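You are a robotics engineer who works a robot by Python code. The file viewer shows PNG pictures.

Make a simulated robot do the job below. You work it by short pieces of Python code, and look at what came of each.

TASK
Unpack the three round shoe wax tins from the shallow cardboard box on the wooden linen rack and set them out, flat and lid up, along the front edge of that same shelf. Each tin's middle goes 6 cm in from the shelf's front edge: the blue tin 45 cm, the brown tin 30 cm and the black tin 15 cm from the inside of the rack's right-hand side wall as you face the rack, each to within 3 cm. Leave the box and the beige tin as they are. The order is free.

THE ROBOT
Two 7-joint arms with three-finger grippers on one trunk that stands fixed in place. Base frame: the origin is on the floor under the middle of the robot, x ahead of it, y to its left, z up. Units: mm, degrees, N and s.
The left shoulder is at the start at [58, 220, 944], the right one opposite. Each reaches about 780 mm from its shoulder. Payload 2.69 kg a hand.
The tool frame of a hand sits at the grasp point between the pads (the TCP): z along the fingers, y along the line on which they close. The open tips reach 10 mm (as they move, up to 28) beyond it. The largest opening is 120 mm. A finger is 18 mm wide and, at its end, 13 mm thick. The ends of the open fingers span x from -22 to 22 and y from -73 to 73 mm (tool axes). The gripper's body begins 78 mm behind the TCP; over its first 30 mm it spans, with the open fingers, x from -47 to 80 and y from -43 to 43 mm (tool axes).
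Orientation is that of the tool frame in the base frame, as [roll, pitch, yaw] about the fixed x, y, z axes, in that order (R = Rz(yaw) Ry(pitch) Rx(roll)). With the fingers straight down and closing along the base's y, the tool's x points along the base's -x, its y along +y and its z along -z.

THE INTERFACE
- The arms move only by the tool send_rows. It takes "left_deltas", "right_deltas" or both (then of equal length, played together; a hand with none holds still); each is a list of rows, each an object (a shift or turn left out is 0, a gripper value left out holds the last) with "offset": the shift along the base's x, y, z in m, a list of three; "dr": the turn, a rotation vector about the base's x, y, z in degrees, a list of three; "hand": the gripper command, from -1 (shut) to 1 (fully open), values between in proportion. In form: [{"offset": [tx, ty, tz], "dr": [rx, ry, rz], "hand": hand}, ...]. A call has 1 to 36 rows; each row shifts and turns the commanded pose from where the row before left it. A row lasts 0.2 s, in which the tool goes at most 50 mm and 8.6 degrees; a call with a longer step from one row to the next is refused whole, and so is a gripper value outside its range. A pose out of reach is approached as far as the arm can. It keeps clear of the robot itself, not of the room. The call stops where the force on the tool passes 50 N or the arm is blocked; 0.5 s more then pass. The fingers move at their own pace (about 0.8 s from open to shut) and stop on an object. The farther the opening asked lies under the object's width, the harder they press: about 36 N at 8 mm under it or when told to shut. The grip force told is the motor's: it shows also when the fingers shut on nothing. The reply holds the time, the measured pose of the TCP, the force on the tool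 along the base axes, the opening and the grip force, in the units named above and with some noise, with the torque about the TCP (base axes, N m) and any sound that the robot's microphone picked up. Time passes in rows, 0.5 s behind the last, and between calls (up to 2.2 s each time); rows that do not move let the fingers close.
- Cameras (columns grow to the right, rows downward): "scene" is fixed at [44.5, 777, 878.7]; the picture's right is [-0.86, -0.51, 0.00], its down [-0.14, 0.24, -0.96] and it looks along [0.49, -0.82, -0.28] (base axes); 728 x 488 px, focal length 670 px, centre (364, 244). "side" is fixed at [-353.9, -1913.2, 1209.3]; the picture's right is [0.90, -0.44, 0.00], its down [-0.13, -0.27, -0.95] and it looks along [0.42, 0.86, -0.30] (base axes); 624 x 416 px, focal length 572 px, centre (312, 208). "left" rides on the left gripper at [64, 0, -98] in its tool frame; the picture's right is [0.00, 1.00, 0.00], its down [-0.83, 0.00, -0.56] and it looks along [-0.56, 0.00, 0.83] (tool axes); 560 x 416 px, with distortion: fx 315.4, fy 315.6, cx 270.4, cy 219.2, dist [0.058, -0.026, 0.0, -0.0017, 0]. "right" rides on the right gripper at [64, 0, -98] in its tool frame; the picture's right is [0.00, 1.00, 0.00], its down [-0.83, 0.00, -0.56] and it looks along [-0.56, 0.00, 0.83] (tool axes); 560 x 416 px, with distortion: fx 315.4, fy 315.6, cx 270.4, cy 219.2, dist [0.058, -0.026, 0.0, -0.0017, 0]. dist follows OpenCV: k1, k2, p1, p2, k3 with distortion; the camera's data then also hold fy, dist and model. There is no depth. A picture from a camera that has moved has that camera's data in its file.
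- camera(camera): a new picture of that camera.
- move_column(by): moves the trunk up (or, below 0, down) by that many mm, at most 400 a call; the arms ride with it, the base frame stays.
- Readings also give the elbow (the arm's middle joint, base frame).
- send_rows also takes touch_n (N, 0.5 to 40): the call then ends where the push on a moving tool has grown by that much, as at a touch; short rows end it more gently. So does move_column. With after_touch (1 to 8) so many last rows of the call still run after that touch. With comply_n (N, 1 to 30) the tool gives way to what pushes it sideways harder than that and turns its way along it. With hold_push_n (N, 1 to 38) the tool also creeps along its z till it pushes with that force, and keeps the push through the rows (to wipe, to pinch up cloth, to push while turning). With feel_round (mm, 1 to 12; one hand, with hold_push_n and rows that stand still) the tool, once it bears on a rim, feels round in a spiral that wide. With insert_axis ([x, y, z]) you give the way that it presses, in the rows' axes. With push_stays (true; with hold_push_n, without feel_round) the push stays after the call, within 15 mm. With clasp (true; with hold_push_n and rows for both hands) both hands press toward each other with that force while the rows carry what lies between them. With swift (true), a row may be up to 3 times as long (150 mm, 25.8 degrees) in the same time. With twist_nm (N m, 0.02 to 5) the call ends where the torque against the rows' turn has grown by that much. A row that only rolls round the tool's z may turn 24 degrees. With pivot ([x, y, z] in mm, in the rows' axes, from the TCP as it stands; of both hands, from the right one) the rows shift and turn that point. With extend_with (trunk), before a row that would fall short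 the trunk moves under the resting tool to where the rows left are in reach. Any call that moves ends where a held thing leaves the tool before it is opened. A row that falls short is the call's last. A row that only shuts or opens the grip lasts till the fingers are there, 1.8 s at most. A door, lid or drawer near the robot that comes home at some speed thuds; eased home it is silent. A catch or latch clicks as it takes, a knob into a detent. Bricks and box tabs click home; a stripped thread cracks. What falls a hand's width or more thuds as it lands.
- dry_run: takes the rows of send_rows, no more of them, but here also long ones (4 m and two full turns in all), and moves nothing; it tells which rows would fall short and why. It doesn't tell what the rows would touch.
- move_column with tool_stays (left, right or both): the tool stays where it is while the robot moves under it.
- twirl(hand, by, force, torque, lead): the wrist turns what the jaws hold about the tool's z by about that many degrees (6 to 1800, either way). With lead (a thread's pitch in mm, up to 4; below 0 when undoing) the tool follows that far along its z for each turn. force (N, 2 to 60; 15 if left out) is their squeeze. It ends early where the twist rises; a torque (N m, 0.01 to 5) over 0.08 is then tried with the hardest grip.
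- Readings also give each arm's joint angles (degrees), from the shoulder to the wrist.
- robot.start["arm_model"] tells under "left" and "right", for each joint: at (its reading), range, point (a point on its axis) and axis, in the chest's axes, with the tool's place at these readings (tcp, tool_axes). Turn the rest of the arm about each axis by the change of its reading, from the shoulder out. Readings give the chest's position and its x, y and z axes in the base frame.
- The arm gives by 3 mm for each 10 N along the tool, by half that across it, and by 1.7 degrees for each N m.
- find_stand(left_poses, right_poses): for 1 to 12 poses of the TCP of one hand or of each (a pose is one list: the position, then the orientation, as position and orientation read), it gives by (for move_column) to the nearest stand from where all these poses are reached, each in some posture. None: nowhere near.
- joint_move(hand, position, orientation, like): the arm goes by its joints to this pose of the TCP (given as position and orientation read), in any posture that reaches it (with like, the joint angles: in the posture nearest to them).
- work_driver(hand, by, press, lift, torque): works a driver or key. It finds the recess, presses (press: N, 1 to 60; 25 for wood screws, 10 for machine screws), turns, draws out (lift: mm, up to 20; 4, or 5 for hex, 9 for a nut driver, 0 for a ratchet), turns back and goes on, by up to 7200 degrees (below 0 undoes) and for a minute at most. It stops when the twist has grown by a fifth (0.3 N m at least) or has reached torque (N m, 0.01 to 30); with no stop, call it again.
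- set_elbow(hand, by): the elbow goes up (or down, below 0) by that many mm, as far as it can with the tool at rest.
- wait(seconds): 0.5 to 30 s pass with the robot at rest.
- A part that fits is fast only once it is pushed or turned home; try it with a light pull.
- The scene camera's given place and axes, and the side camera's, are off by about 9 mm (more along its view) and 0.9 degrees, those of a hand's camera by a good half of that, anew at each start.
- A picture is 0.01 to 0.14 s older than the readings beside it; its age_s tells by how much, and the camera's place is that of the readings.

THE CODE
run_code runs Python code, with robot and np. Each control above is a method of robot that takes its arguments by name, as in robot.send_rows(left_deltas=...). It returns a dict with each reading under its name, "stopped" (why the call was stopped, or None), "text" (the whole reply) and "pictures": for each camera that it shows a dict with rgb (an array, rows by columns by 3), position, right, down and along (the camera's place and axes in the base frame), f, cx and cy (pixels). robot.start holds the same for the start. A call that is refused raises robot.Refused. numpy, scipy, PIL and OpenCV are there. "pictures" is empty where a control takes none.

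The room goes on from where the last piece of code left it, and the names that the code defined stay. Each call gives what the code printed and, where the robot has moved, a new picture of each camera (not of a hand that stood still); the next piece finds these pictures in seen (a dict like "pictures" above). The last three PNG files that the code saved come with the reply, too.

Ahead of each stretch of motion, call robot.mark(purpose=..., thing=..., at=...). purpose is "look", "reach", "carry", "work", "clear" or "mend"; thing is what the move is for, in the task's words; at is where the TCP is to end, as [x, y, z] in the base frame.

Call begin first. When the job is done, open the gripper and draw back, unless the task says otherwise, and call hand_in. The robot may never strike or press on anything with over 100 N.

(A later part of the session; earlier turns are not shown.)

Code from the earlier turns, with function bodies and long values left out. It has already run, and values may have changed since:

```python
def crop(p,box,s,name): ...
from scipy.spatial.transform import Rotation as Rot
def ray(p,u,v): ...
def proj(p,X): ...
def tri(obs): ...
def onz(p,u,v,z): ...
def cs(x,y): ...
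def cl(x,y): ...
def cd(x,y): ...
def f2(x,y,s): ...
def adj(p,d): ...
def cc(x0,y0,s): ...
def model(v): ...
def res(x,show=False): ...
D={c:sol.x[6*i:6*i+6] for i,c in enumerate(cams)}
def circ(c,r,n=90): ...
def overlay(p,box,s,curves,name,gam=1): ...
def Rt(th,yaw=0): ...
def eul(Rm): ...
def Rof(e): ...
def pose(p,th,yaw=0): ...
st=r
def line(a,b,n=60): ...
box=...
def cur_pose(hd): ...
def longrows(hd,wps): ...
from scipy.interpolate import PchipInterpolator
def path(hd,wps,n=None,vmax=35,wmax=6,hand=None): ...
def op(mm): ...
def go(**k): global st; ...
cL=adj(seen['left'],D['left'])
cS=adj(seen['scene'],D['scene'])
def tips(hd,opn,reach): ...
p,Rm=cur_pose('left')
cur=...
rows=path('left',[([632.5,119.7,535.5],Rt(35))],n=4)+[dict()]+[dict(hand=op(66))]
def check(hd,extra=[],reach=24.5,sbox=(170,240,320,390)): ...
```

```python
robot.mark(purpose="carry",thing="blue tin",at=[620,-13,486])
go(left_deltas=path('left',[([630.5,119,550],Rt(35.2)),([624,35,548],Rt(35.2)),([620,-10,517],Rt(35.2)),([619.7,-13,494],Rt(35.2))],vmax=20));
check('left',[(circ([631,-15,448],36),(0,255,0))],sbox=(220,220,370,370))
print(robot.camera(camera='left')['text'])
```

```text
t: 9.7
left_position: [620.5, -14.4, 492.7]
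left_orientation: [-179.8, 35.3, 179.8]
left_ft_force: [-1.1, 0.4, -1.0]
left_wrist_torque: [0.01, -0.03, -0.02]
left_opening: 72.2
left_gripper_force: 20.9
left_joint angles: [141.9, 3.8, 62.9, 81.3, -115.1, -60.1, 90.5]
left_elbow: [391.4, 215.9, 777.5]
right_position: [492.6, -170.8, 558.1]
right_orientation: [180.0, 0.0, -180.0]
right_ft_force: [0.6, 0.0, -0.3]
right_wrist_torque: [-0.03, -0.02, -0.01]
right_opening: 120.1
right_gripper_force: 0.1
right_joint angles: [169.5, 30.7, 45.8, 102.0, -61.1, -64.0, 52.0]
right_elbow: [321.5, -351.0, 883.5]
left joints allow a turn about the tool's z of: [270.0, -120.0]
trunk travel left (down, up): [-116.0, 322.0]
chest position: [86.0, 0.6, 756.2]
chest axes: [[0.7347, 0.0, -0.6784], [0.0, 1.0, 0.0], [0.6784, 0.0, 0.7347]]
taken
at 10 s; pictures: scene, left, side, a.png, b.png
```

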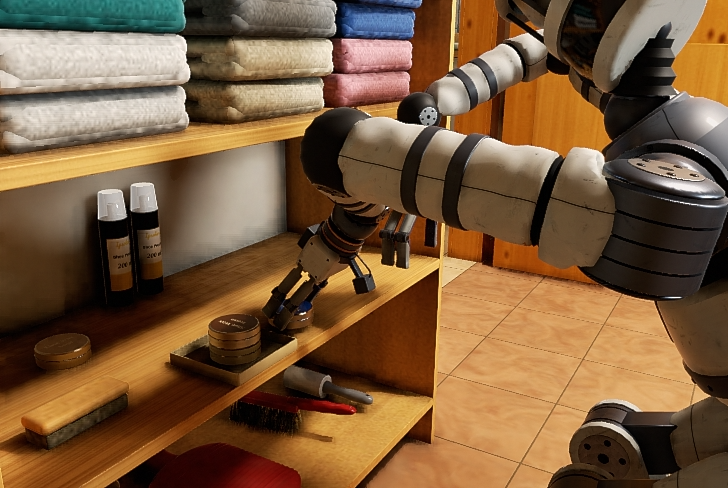

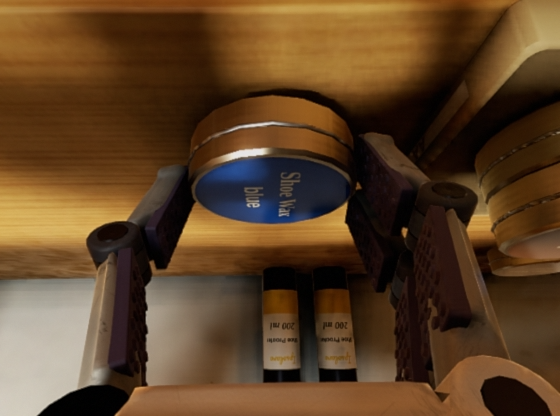

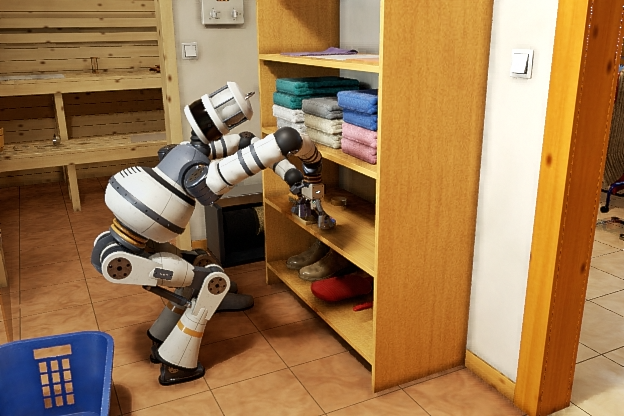

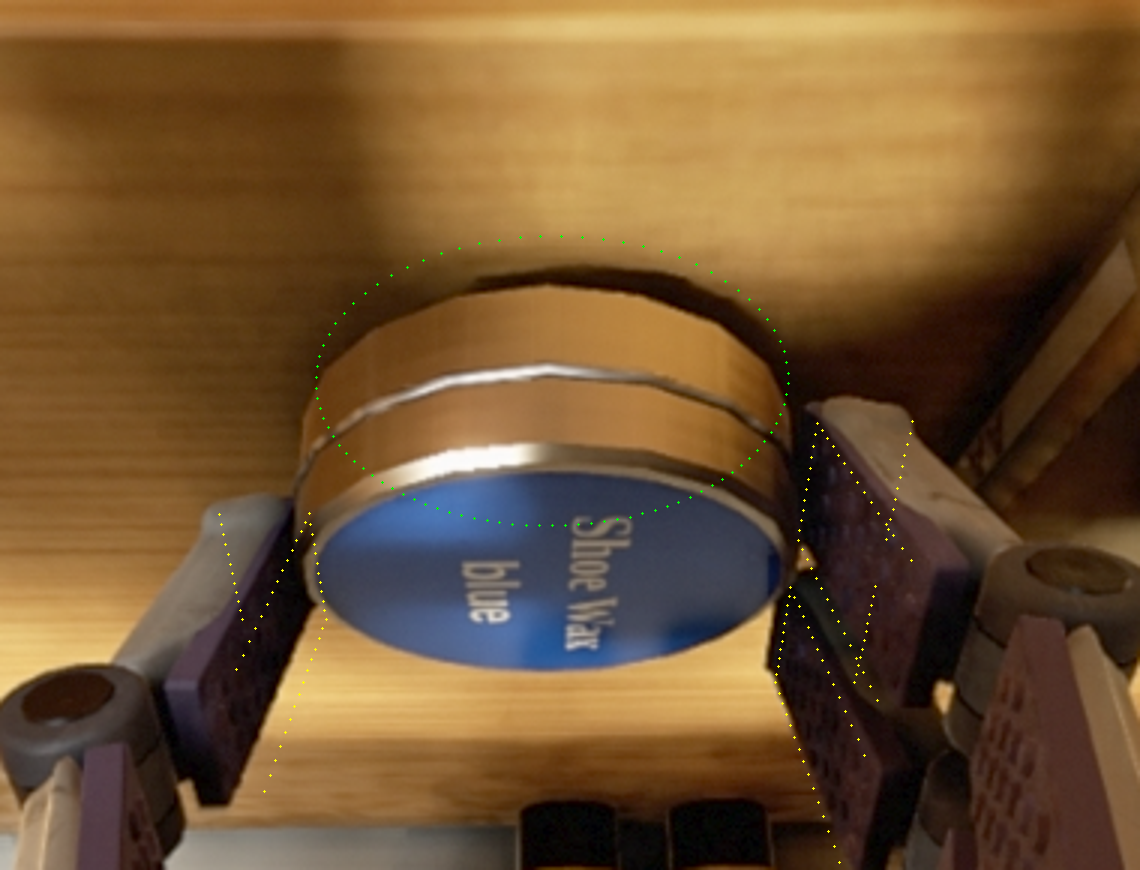

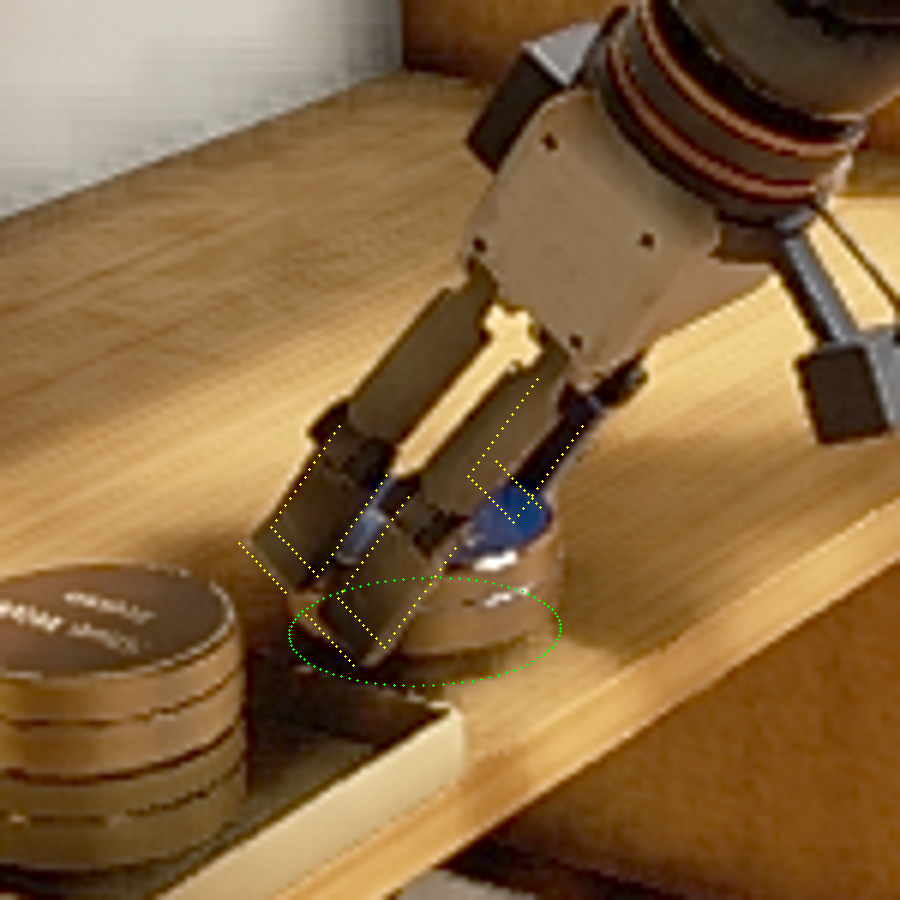

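```python
go(left_deltas=[dict(offset=[0,0,-.002])]*6,touch_n=3);
```

```text
t: 11.4
left_position: [621.2, -13.5, 485.8]
left_orientation: [-179.8, 35.3, 179.8]
left_ft_force: [-0.2, -0.1, 1.4]
left_wrist_torque: [0.0, -0.06, 0.0]
left_opening: 72.2
left_gripper_force: 21.3
left_joint angles: [141.2, 3.5, 62.2, 80.8, -115.7, -59.3, 91.0]
left_elbow: [391.5, 212.4, 774.1]
right_position: [492.5, -170.8, 558.1]
right_orientation: [180.0, 0.0, -180.0]
right_ft_force: [0.4, -0.3, 0.2]
right_wrist_torque: [0.0, 0.0, 0.02]
right_opening: 120.1
right_gripper_force: 0.1
right_joint angles: [169.5, 30.7, 45.8, 102.0, -61.1, -64.0, 52.0]
right_elbow: [321.5, -351.0, 883.5]
left joints allow a turn about the tool's z of: [270.0, -110.0]
trunk travel left (down, up): [-117.0, 321.0]
chest position: [86.0, 0.6, 756.2]
chest axes: [[0.7348, 0.0, -0.6783], [0.0, 1.0, 0.0], [0.6783, 0.0, 0.7348]]
stopped in row 6 (left hand): the force on the tool changed by as much as was asked; the commanded pose now lies on the row's line, as far along as the tool got
at 11 s; pictures: scene, left, side
```

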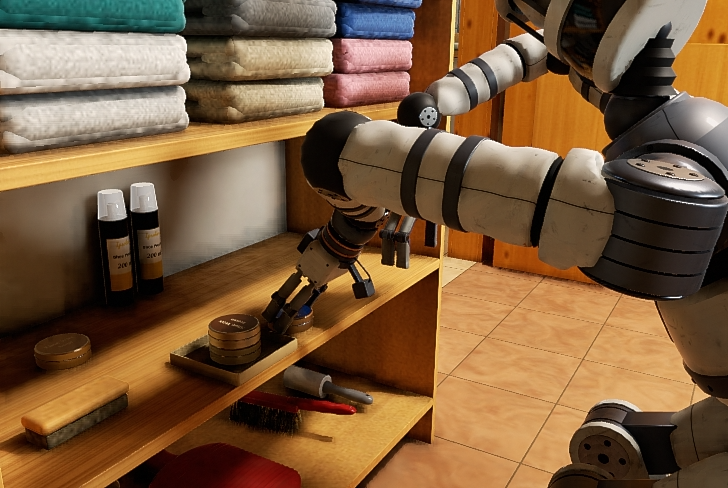

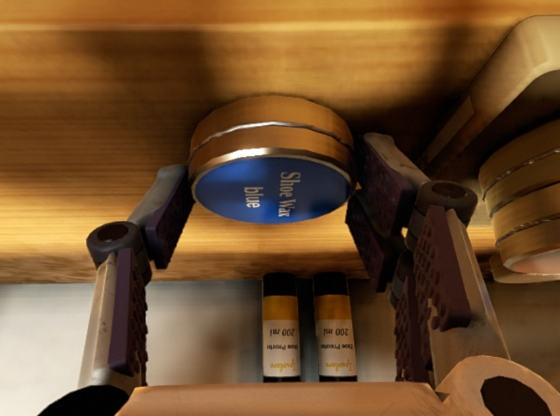

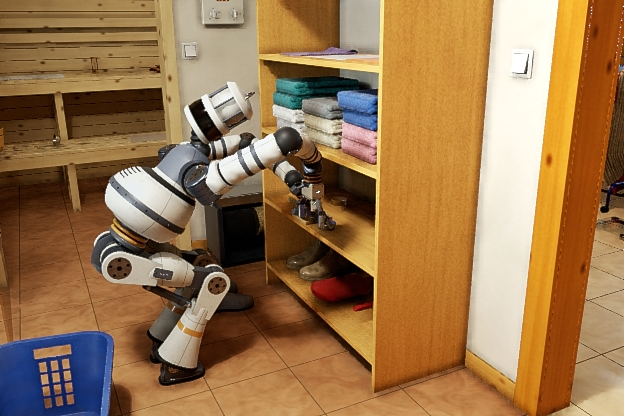

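```python
robot.mark(purpose="clear",thing="blue tin",at=[535,380,560])
rows=[dict(hand=op(87))]+path('left',[([595,-13.5,524],Rt(35)),([550,40,556],Rt(35)),([535,380,560],Rt(35))],vmax=38)
print(len(rows),max(np.linalg.norm(x.get('offset',[0])) for x in rows))
dr=robot.dry_run(left_deltas=rows)['text'];print(dr)
if dr.startswith('every'): go(left_deltas=rows)
```

```text
18 0.03535761041447662
every row is in reach
t: 15.9
left_position: [531.8, 378.4, 561.1]
left_orientation: [179.7, 35.1, 179.8]
left_ft_force: [-0.9, -0.3, -0.1]
left_wrist_torque: [0.01, 0.02, 0.0]
left_opening: 86.7
left_gripper_force: 0.1
left_joint angles: [153.2, 81.8, 67.4, 116.6, -111.0, -58.7, 41.2]
left_elbow: [168.8, 503.7, 757.1]
right_position: [492.5, -170.8, 558.1]
right_orientation: [180.0, 0.0, -180.0]
right_ft_force: [0.8, 0.1, 0.3]
right_wrist_torque: [-0.01, 0.0, -0.01]
right_opening: 120.1
right_gripper_force: 0.0
right_joint angles: [169.6, 30.7, 45.9, 102.0, -61.1, -64.0, 52.0]
right_elbow: [317.1, -351.7, 883.3]
left joints allow a turn about the tool's z of: [210.0, -130.0]
trunk travel left (down, up): [-117.0, 321.0]
chest position: [85.8, -0.4, 756.5]
chest axes: [[0.7343, 0.0, -0.6788], [0.0, 1.0, 0.0], [0.6788, 0.0, 0.7343]]
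at 16 s; pictures: scene, left, side
```

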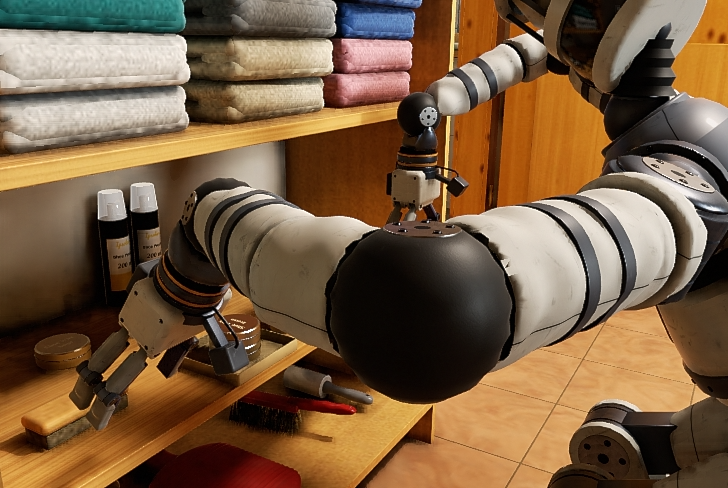

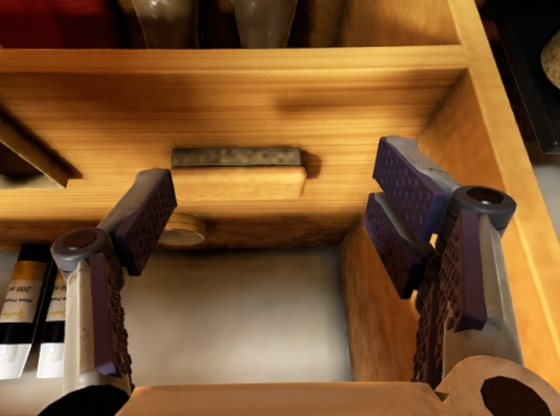

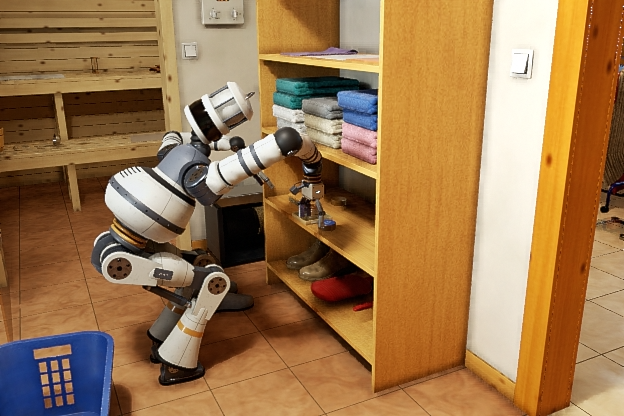

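```python
robot.mark(purpose="reach",thing="brown tin",at=[621,118,512])
rows=path('right',[([560,50,555],Rt(29)),([597,118,540],Rt(35))],hand=op(92))
dr=robot.dry_run(right_deltas=rows+[dict(offset=[.024,0,-.028]),dict(offset=[0,0,-.026])])['text'];print(dr)
if dr.startswith('every'):
    go(right_deltas=rows)
    cmdR=(np.array([597,118,540.]),Rt(35))
    a=robot.camera(camera='right')['pictures']['right']
    cur=[(circ([632,117,499.5],35),(255,0,255)),(circ([632,117,475],36),(0,255,255)),(circ([632,117,450.5],36),(255,255,255)),(box,(255,0,0)),(tips('right',92,20),(255,255,0)),(circ([631,-15,472.5],35),(0,255,0))]
    overlay(adj(a,D['right']),(0,0,470,290),3,cur,'a.png',.7)
```

```text
every row is in reach
t: 19.3
left_position: [531.8, 378.1, 560.8]
left_orientation: [179.5, 35.1, -180.0]
left_ft_force: [0.7, 0.5, 0.0]
left_wrist_torque: [0.01, 0.0, -0.01]
left_opening: 86.7
left_gripper_force: 0.2
left_joint angles: [153.0, 81.6, 67.2, 116.6, -111.4, -58.6, 41.6]
left_elbow: [169.2, 506.1, 759.3]
right_position: [596.5, 119.7, 541.2]
right_orientation: [179.8, 35.1, 179.6]
right_ft_force: [0.3, 0.4, 0.0]
right_wrist_torque: [0.02, 0.02, -0.03]
right_opening: 92.0
right_gripper_force: 0.0
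right_joint angles: [146.7, -15.1, 64.6, 65.0, -101.6, -64.2, 87.6]
right_elbow: [370.9, -121.0, 798.9]
right joints allow a turn about the tool's z of: [90.0, -260.0]
trunk travel left (down, up): [-117.0, 321.0]
chest position: [85.5, 0.2, 756.8]
chest axes: [[0.7353, 0.0, -0.6777], [0.0, 1.0, 0.0], [0.6777, 0.0, 0.7353]]
at 19 s; pictures: scene, right, side, a.png
```

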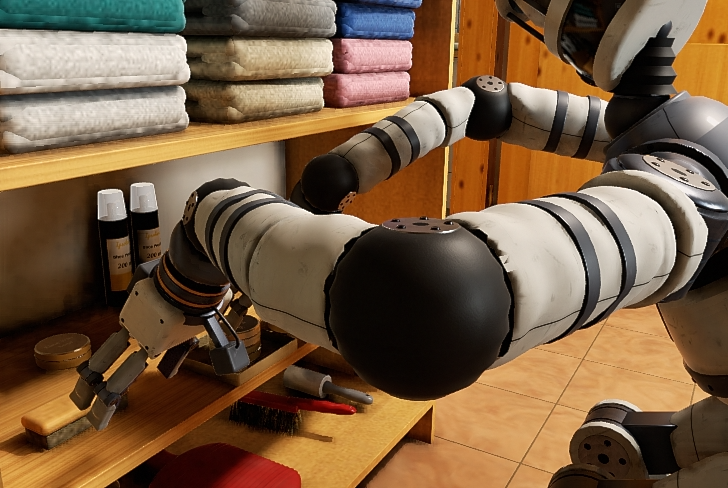

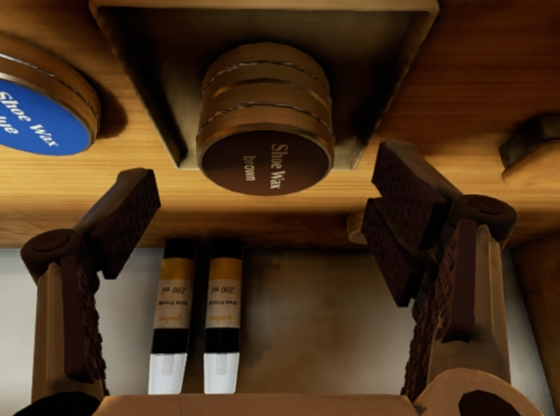

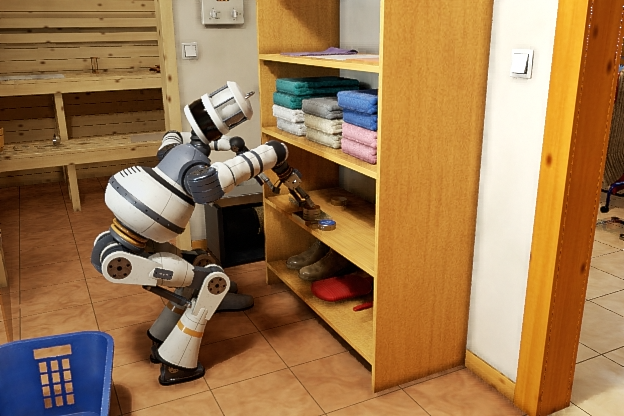

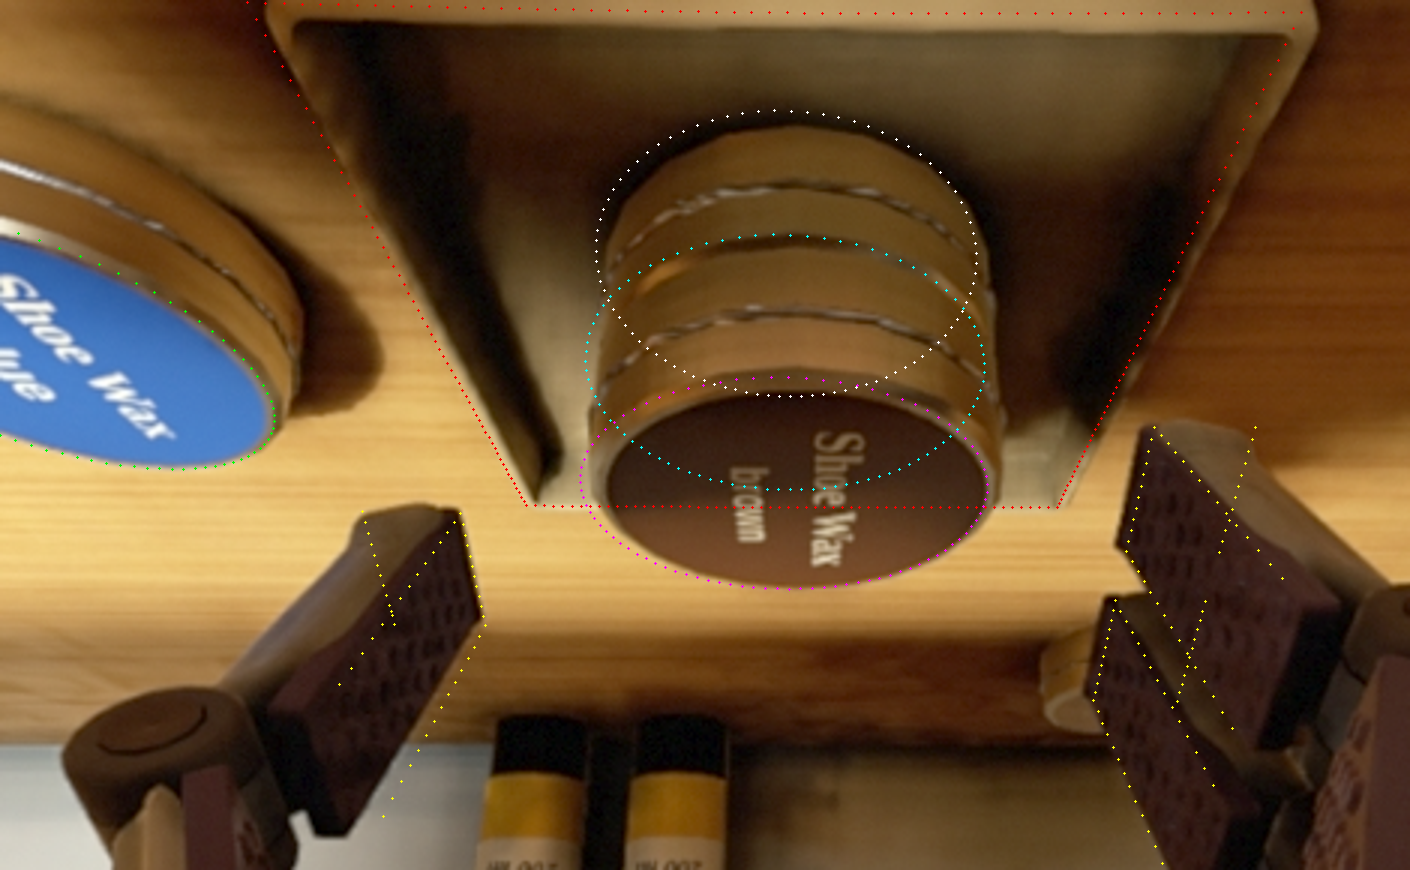

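```python
rows=path('right',[([622.3,119.5,512.8],Rof(st['right_orientation']))],n=4)+[dict()]+[dict(hand=op(66))]
go(right_deltas=rows);
def checkR(extra,reach=24.5):
    a=robot.camera(camera='right')['pictures']['right']
    overlay(adj(a,D['right']),(0,0,560,290),2.5,extra+[(tips('right',st['right_opening'],reach),(255,255,0))],'a.png',.6)
checkR([(circ([632.5,119,499.5],35),(255,0,255)),(circ([632.5,119,475],36),(0,255,255))])
```

```text
t: 22.3
left_position: [531.7, 378.1, 560.8]
left_orientation: [179.5, 35.1, -180.0]
left_ft_force: [-0.5, -0.8, 1.6]
left_mean force: [-0.05, 0.01, 0.03]
left_wrist_torque: [0.03, 0.0, 0.02]
left_opening: 86.7
left_gripper_force: 0.0
left_joint angles: [153.0, 81.6, 67.2, 116.6, -111.4, -58.6, 41.6]
left_elbow: [169.2, 506.1, 759.3]
right_position: [623.1, 116.6, 510.4]
right_orientation: [179.8, 35.2, 179.9]
right_ft_force: [-0.5, -0.8, 0.5]
right_mean force: [0.13, 0.08, 0.05]
right_wrist_torque: [-0.01, -0.02, -0.02]
right_opening: 72.1
right_gripper_force: 21.9
right_joint angles: [141.2, -17.6, 61.8, 55.2, -101.7, -60.4, 82.3]
right_elbow: [366.1, -108.1, 770.0]
right joints allow a turn about the tool's z of: [90.0, -250.0]
trunk travel left (down, up): [-117.0, 321.0]
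chest position: [85.4, 0.2, 756.8]
chest axes: [[0.7354, 0.0, -0.6777], [0.0, 1.0, 0.0], [0.6777, 0.0, 0.7354]]
at 22 s; pictures: scene, right, side, a.png
```

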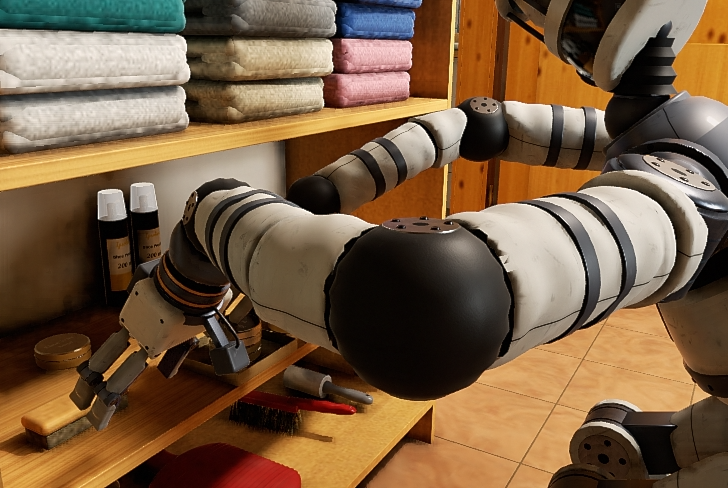

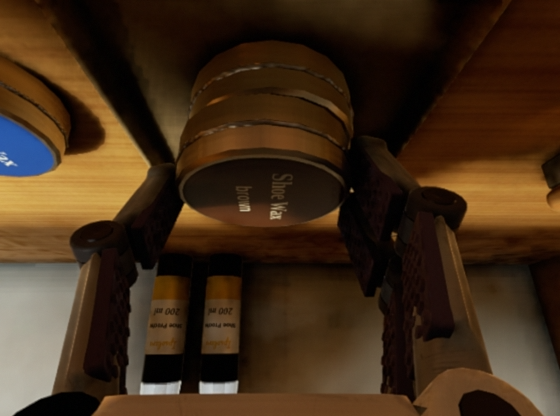

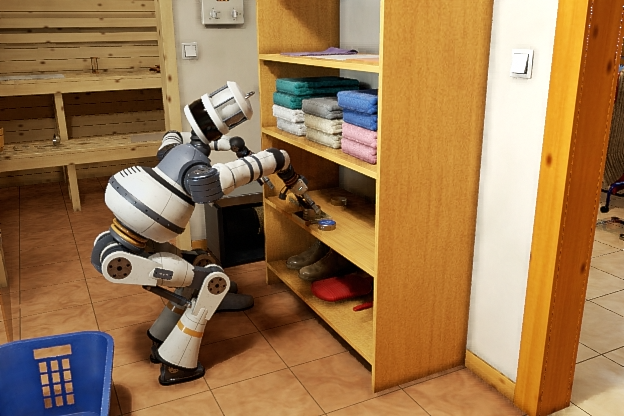

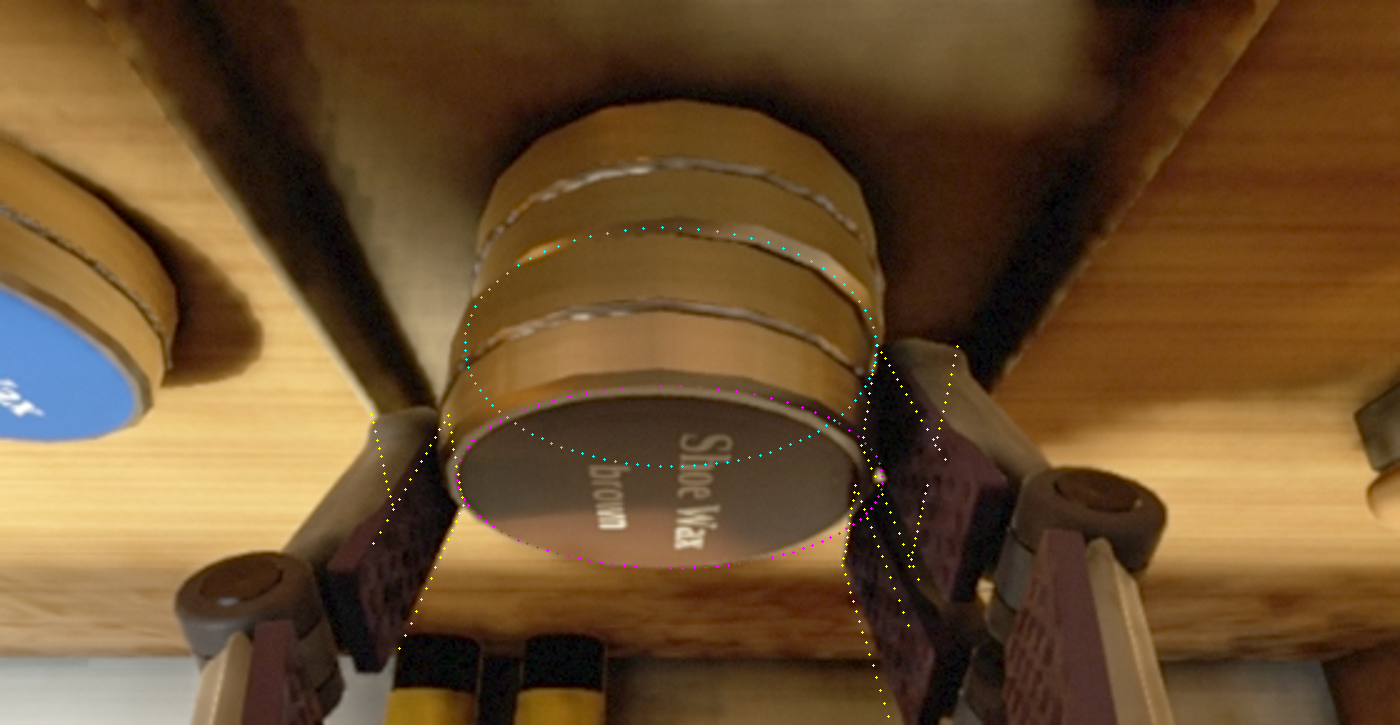

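```python
robot.mark(purpose="carry",thing="brown tin",at=[621.5,-165,483.5])
Rg=Rof(st['right_orientation'])
go(right_deltas=path('right',[([622.5,114,525],Rg),([622,0,530],Rg),([621.5,-145,522],Rg),([621.5,-165,490],Rg)],vmax=27));
if st['stopped'] is None and st['right_opening']>70:
    go(right_deltas=[dict(offset=[0,0,-.002])]*7,touch_n=3)
checkR([(circ([631,-165,472.5],35),(255,0,255)),(circ([631,-165,448],36),(0,255,255)),(line([571,-300,448],[571,0,448],100),(0,0,255))])
```

```text
t: 26.0
left_position: [531.8, 378.1, 560.9]
left_orientation: [179.5, 35.1, -180.0]
left_ft_force: [-0.5, 0.2, -0.6]
left_wrist_torque: [-0.01, -0.01, 0.0]
left_opening: 86.7
left_gripper_force: 0.2
left_joint angles: [153.0, 81.6, 67.2, 116.6, -111.4, -58.6, 41.6]
left_elbow: [169.2, 506.1, 759.3]
right_position: [620.7, -163.1, 490.4]
right_orientation: [179.8, 35.2, 179.8]
right_ft_force: [0.6, 0.3, -1.6]
right_wrist_torque: [0.0, -0.03, 0.01]
right_opening: 72.1
right_gripper_force: 21.4
right_joint angles: [150.4, 31.0, 50.5, 99.6, -120.3, -47.6, 86.2]
right_elbow: [357.5, -350.3, 805.2]
right joints allow a turn about the tool's z of: [130.0, -310.0]
trunk travel left (down, up): [-117.0, 321.0]
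chest position: [85.4, 0.2, 756.8]
chest axes: [[0.7354, 0.0, -0.6777], [0.0, 1.0, 0.0], [0.6777, 0.0, 0.7354]]
t: 27.6
left_position: [531.7, 378.1, 560.8]
left_orientation: [179.5, 35.1, -180.0]
left_ft_force: [0.2, -0.1, -0.8]
left_wrist_torque: [0.0, -0.02, 0.01]
left_opening: 86.7
left_gripper_force: 0.0
left_joint angles: [153.0, 81.6, 67.2, 116.6, -111.4, -58.6, 41.6]
left_elbow: [164.5, 507.2, 757.2]
right_position: [620.3, -163.0, 482.5]
right_orientation: [179.8, 35.2, 179.9]
right_ft_force: [-0.1, -0.2, 0.0]
right_wrist_torque: [-0.06, -0.03, -0.04]
right_opening: 72.1
right_gripper_force: 21.3
right_joint angles: [149.5, 30.6, 50.2, 99.3, -121.4, -47.3, 87.2]
right_elbow: [354.7, -349.7, 803.3]
right joints allow a turn about the tool's z of: [130.0, -340.0]
trunk travel left (down, up): [-118.0, 320.0]
chest position: [85.4, 0.2, 756.8]
chest axes: [[0.7354, 0.0, -0.6777], [0.0, 1.0, 0.0], [0.6777, 0.0, 0.7354]]
stopped in row 6 (right hand): the force on the tool changed by as much as was asked; the commanded pose now lies on the row's line, as far along as the tool got
at 28 s; pictures: scene, right, side, a.png
```

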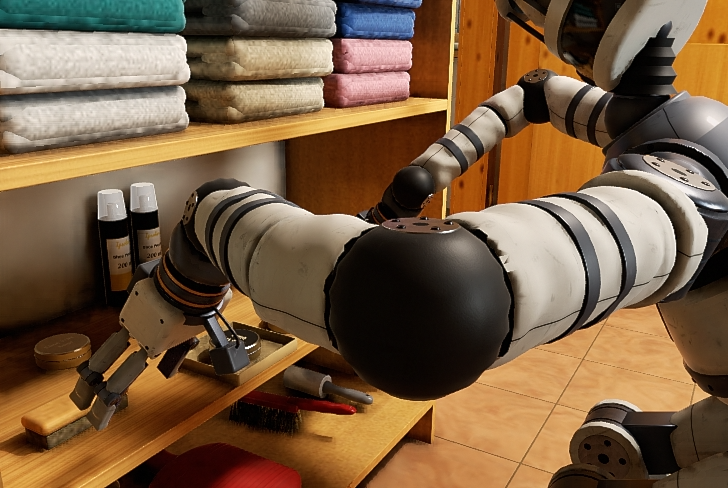

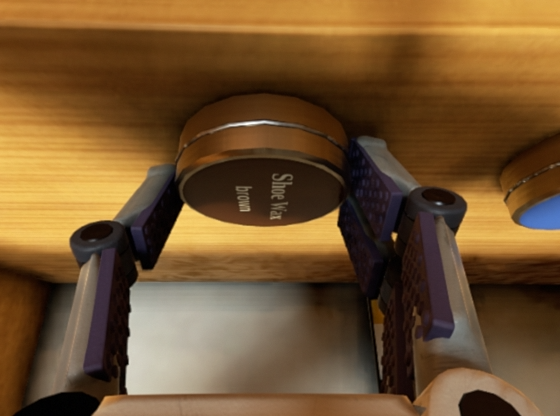

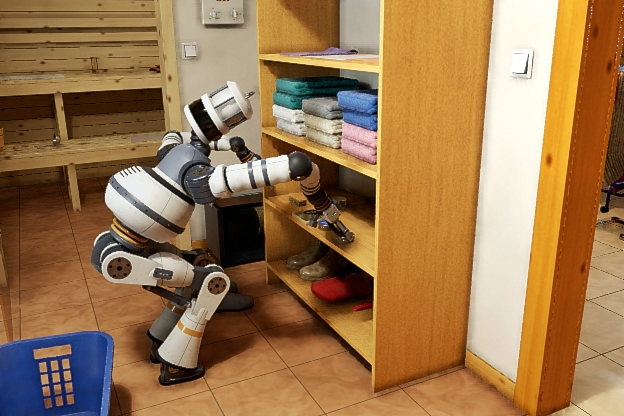

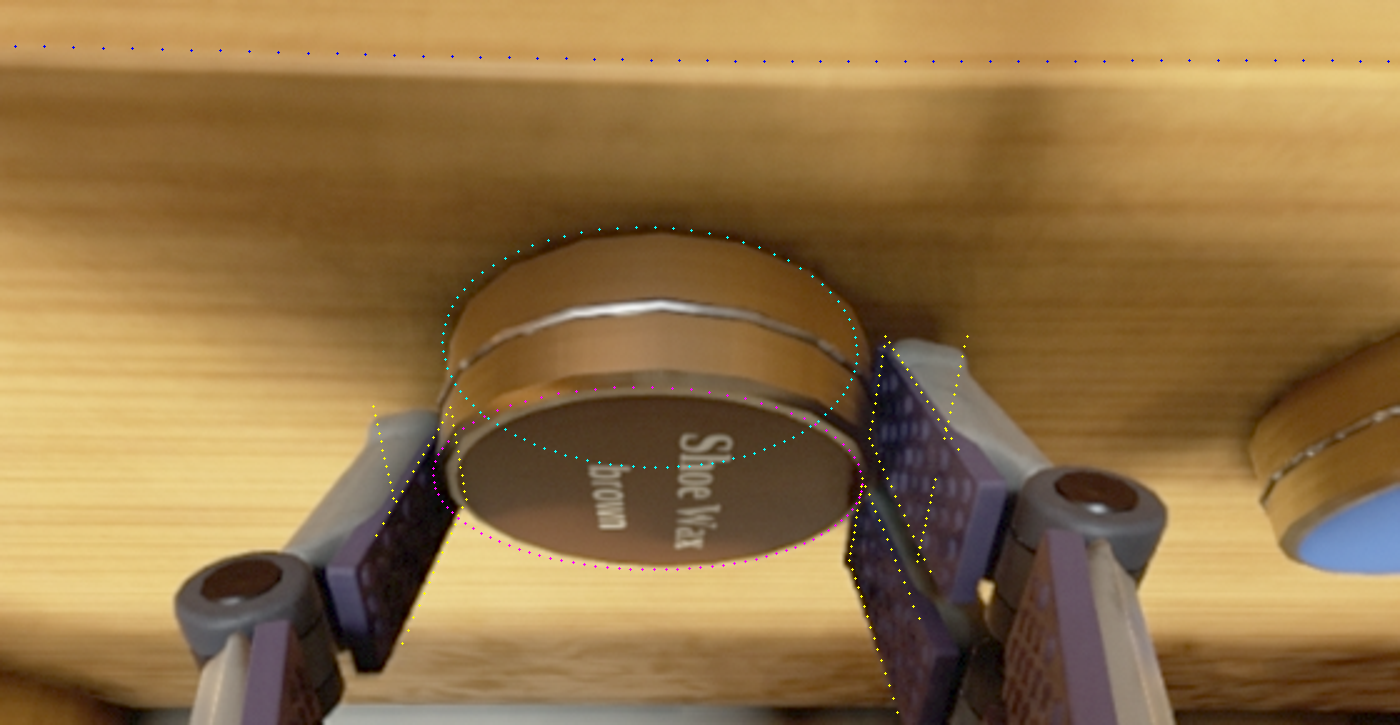

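```python
robot.mark(purpose="clear",thing="brown tin",at=[606,-160,518])
go(right_deltas=[dict(hand=op(86))]+path('right',[([606,-161,518],Rg)],n=3));
robot.mark(purpose="reach",thing="black tin",at=[622.5,119,486])
go(right_deltas=path('right',[([603,-20,528],Rg),([608,119,516],Rg)],vmax=36));
checkR([(circ([632.5,119,475],35),(255,0,255)),(circ([632.5,119,450.5],36),(0,255,255)),(box,(255,0,0))],reach=21.5)
```

```text
t: 29.4
left_position: [531.7, 378.1, 560.7]
left_orientation: [179.5, 35.1, -180.0]
left_ft_force: [-0.1, -0.2, 0.4]
left_wrist_torque: [0.0, 0.03, 0.02]
left_opening: 86.7
left_gripper_force: 0.0
left_joint angles: [153.0, 81.6, 67.2, 116.6, -111.4, -58.5, 41.6]
left_elbow: [168.0, 504.8, 754.6]
right_position: [606.2, -162.8, 518.2]
right_orientation: [179.8, 35.2, 179.9]
right_ft_force: [-0.2, 1.1, -0.4]
right_wrist_torque: [0.0, 0.0, 0.0]
right_opening: 85.8
right_gripper_force: 0.2
right_joint angles: [155.2, 32.6, 50.7, 104.8, -117.7, -50.2, 86.3]
right_elbow: [339.2, -356.8, 824.8]
right joints allow a turn about the tool's z of: [100.0, -270.0]
trunk travel left (down, up): [-118.0, 320.0]
chest position: [85.5, 0.2, 756.8]
chest axes: [[0.7353, 0.0, -0.6777], [0.0, 1.0, 0.0], [0.6777, 0.0, 0.7353]]
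t: 32.0
left_position: [531.8, 378.0, 560.9]
left_orientation: [179.4, 35.1, -180.0]
left_ft_force: [0.2, -0.7, 0.8]
left_wrist_torque: [0.0, -0.02, 0.01]
left_opening: 86.7
left_gripper_force: 0.1
left_joint angles: [152.8, 81.5, 67.1, 116.5, -111.5, -58.4, 41.7]
left_elbow: [167.5, 502.2, 755.9]
right_position: [607.1, 120.6, 516.8]
right_orientation: [180.0, 35.0, 179.9]
right_ft_force: [-0.6, 0.4, 0.0]
right_wrist_torque: [-0.01, -0.05, 0.01]
right_opening: 85.8
right_gripper_force: 0.1
right_joint angles: [142.7, -17.1, 62.4, 59.5, -102.3, -61.9, 85.7]
right_elbow: [370.4, -110.0, 777.7]
right joints allow a turn about the tool's z of: [90.0, -250.0]
trunk travel left (down, up): [-118.0, 320.0]
chest position: [84.0, 0.1, 758.8]
chest axes: [[0.736, 0.0, -0.677], [0.0, 1.0, 0.0], [0.677, 0.0, 0.736]]
at 32 s; pictures: scene, right, side, a.png
```

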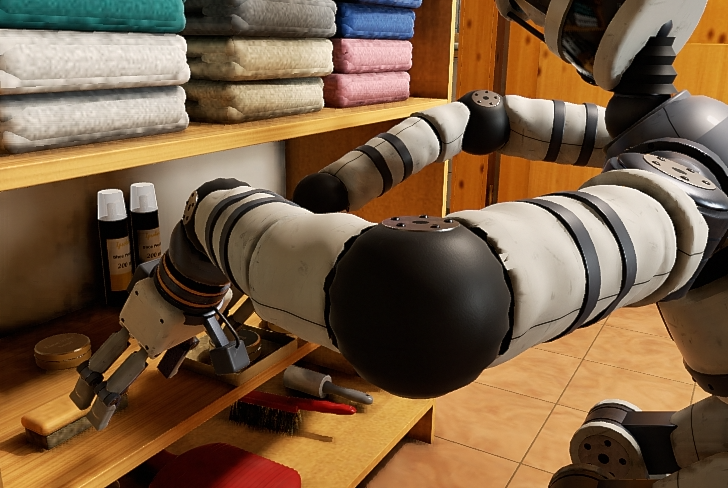

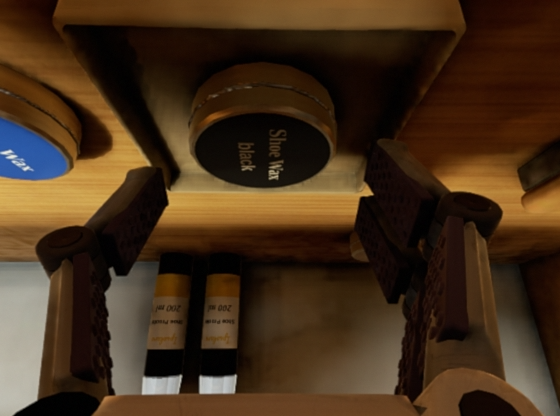

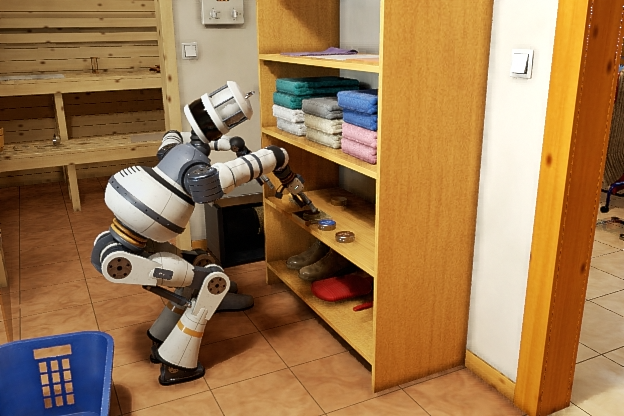

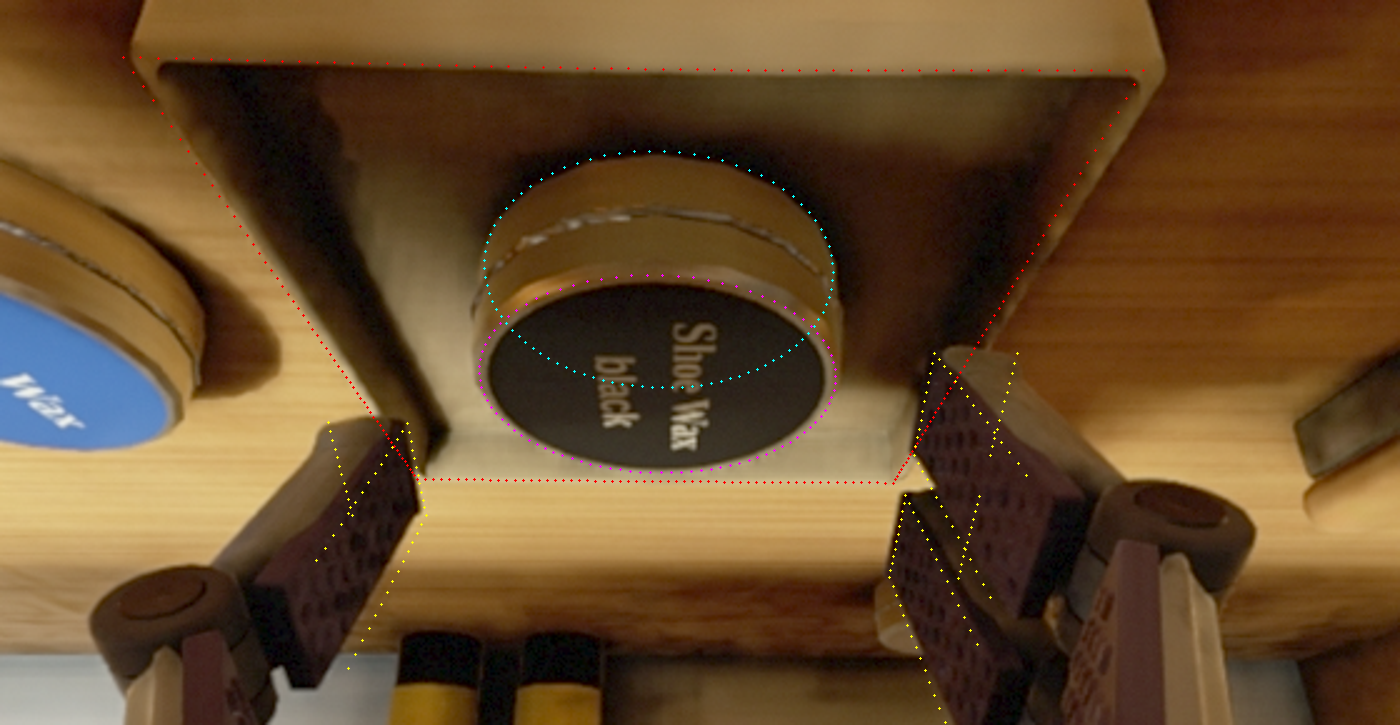

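```python
rows=path('right',[([622,121,488.5],Rof(st['right_orientation']))],n=4)+[dict()]+[dict(hand=op(66))]
go(right_deltas=rows);
checkR([(circ([632.5,119,475],35),(255,0,255)),(circ([632.5,119,450.5],36),(0,255,255)),(box,(255,0,0))])
```

```text
t: 34.4
left_position: [531.7, 378.1, 560.8]
left_orientation: [179.5, 35.1, -180.0]
left_ft_force: [0.6, 0.5, -0.2]
left_mean force: [0.1, 0.14, -0.14]
left_wrist_torque: [0.02, 0.02, -0.01]
left_opening: 86.7
left_gripper_force: 0.1
left_joint angles: [152.8, 81.6, 67.1, 116.5, -111.5, -58.4, 41.7]
left_elbow: [167.5, 502.2, 755.9]
right_position: [622.2, 120.2, 488.8]
right_orientation: [179.7, 35.2, 179.7]
right_ft_force: [0.3, -0.5, 0.7]
right_mean force: [-0.25, -0.25, 0.24]
right_wrist_torque: [0.03, -0.02, -0.03]
right_opening: 71.8
right_gripper_force: 21.0
right_joint angles: [138.0, -19.3, 59.9, 52.3, -102.9, -58.6, 82.9]
right_elbow: [366.8, -98.5, 757.3]
right joints allow a turn about the tool's z of: [90.0, -40.0]
trunk travel left (down, up): [-118.0, 320.0]
chest position: [84.0, 0.1, 758.9]
chest axes: [[0.736, 0.0, -0.677], [0.0, 1.0, 0.0], [0.677, 0.0, 0.736]]
at 34 s; pictures: scene, right, side, a.png
```

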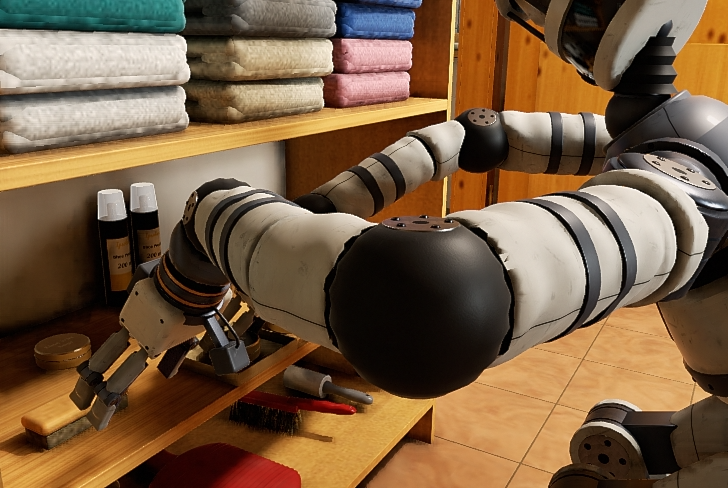

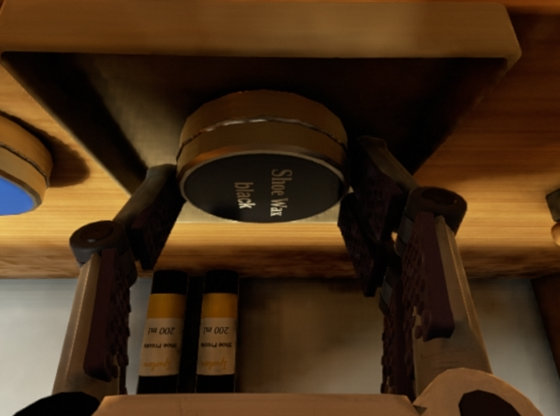

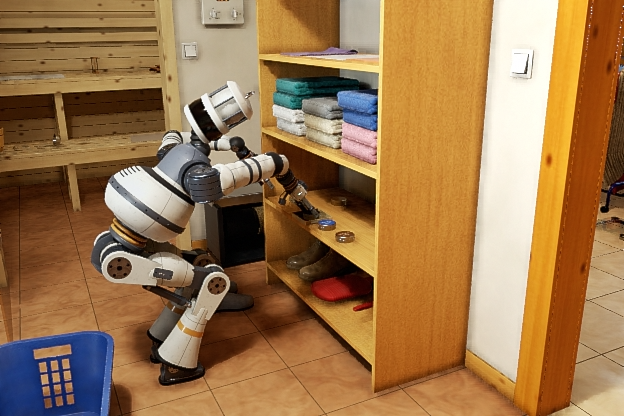

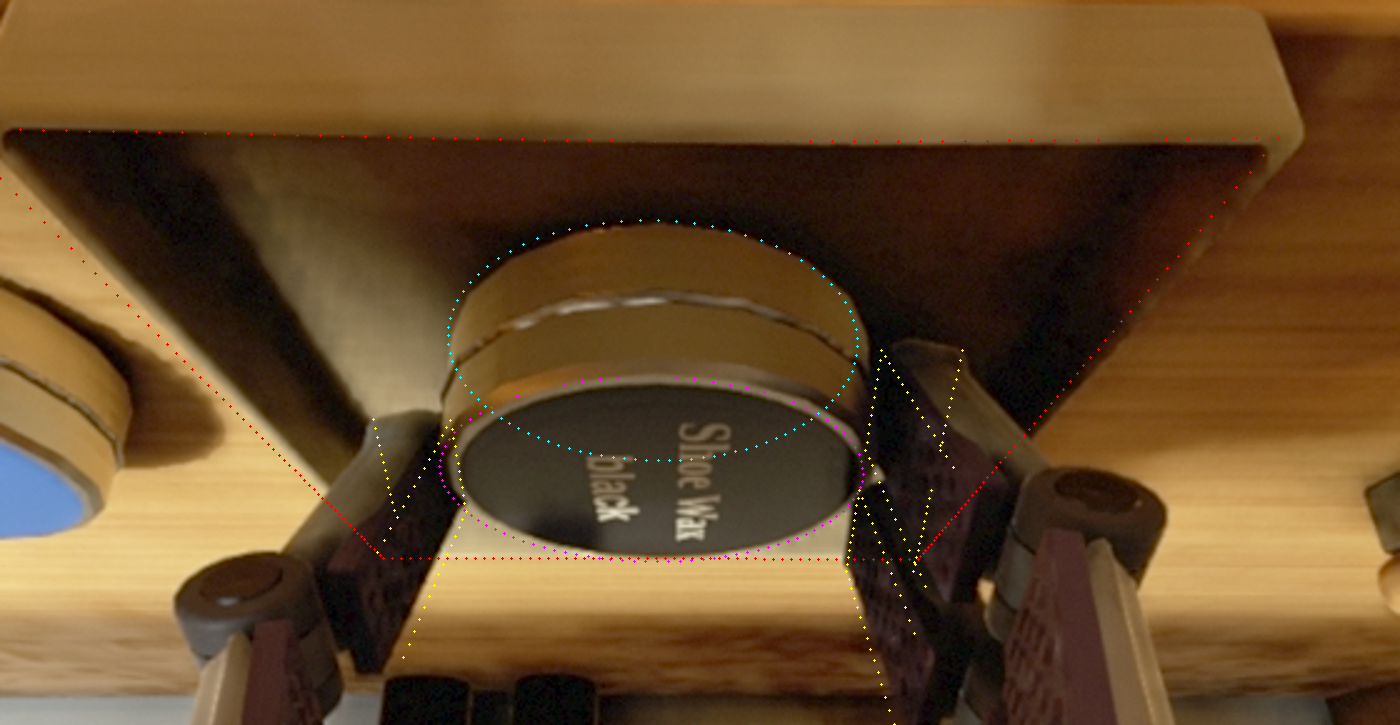

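```python
robot.mark(purpose="carry",thing="black tin",at=[621.5,-315,486])
Rg=Rof(st['right_orientation'])
rows=path('right',[([621.5,118,520],Rg),([621.5,60,533],Rg),([621.5,-200,533],Rg),([621.5,-298,523],Rg),([621.5,-315,492],Rg)],vmax=29)
dr=robot.dry_run(right_deltas=rows)['text'];print(dr)
if dr.startswith('every'):
    go(right_deltas=rows)
    if st['stopped'] is None and st['right_opening']>70:
        go(right_deltas=[dict(offset=[0,0,-.002])]*7,touch_n=3)
checkR([(circ([631,-315,472.5],35),(255,0,255)),(circ([631,-315,448],36),(0,255,255)),(line([571,-465,448],[571,0,448],100),(0,0,255)),(line([571,-465,448],[965,-465,448],100),(0,0,255))])
```

```text
every row is in reach
t: 36.4
left_position: [531.8, 378.0, 560.9]
left_orientation: [179.5, 35.1, -180.0]
left_ft_force: [-0.2, -0.3, -0.1]
left_wrist_torque: [0.02, -0.01, -0.04]
left_opening: 86.7
left_gripper_force: 0.0
left_joint angles: [153.1, 81.7, 67.3, 116.7, -111.2, -58.7, 41.5]
left_elbow: [169.4, 505.6, 757.3]
right_position: [624.3, 23.1, 532.6]
right_orientation: [179.7, 35.2, 179.8]
right_ft_force: [0.0, 0.3, 0.2]
right_wrist_torque: [0.04, 0.01, 0.02]
right_opening: 66.2
right_gripper_force: 0.1
right_joint angles: [148.7, 1.6, 61.3, 80.1, -106.5, -59.1, 88.1]
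right_elbow: [383.8, -204.5, 810.6]
right joints allow a turn about the tool's z of: [90.0, -260.0]
trunk travel left (down, up): [-117.0, 321.0]
chest position: [84.8, -0.3, 756.1]
chest axes: [[0.7346, -0.0001, -0.6785], [0.0001, 1.0, 0.0], [0.6785, 0.0, 0.7346]]
stopped in row 8 (right hand): the held thing left the tool; the commanded pose is now the measured one
at 36 s; pictures: scene, right, side, a.png
```

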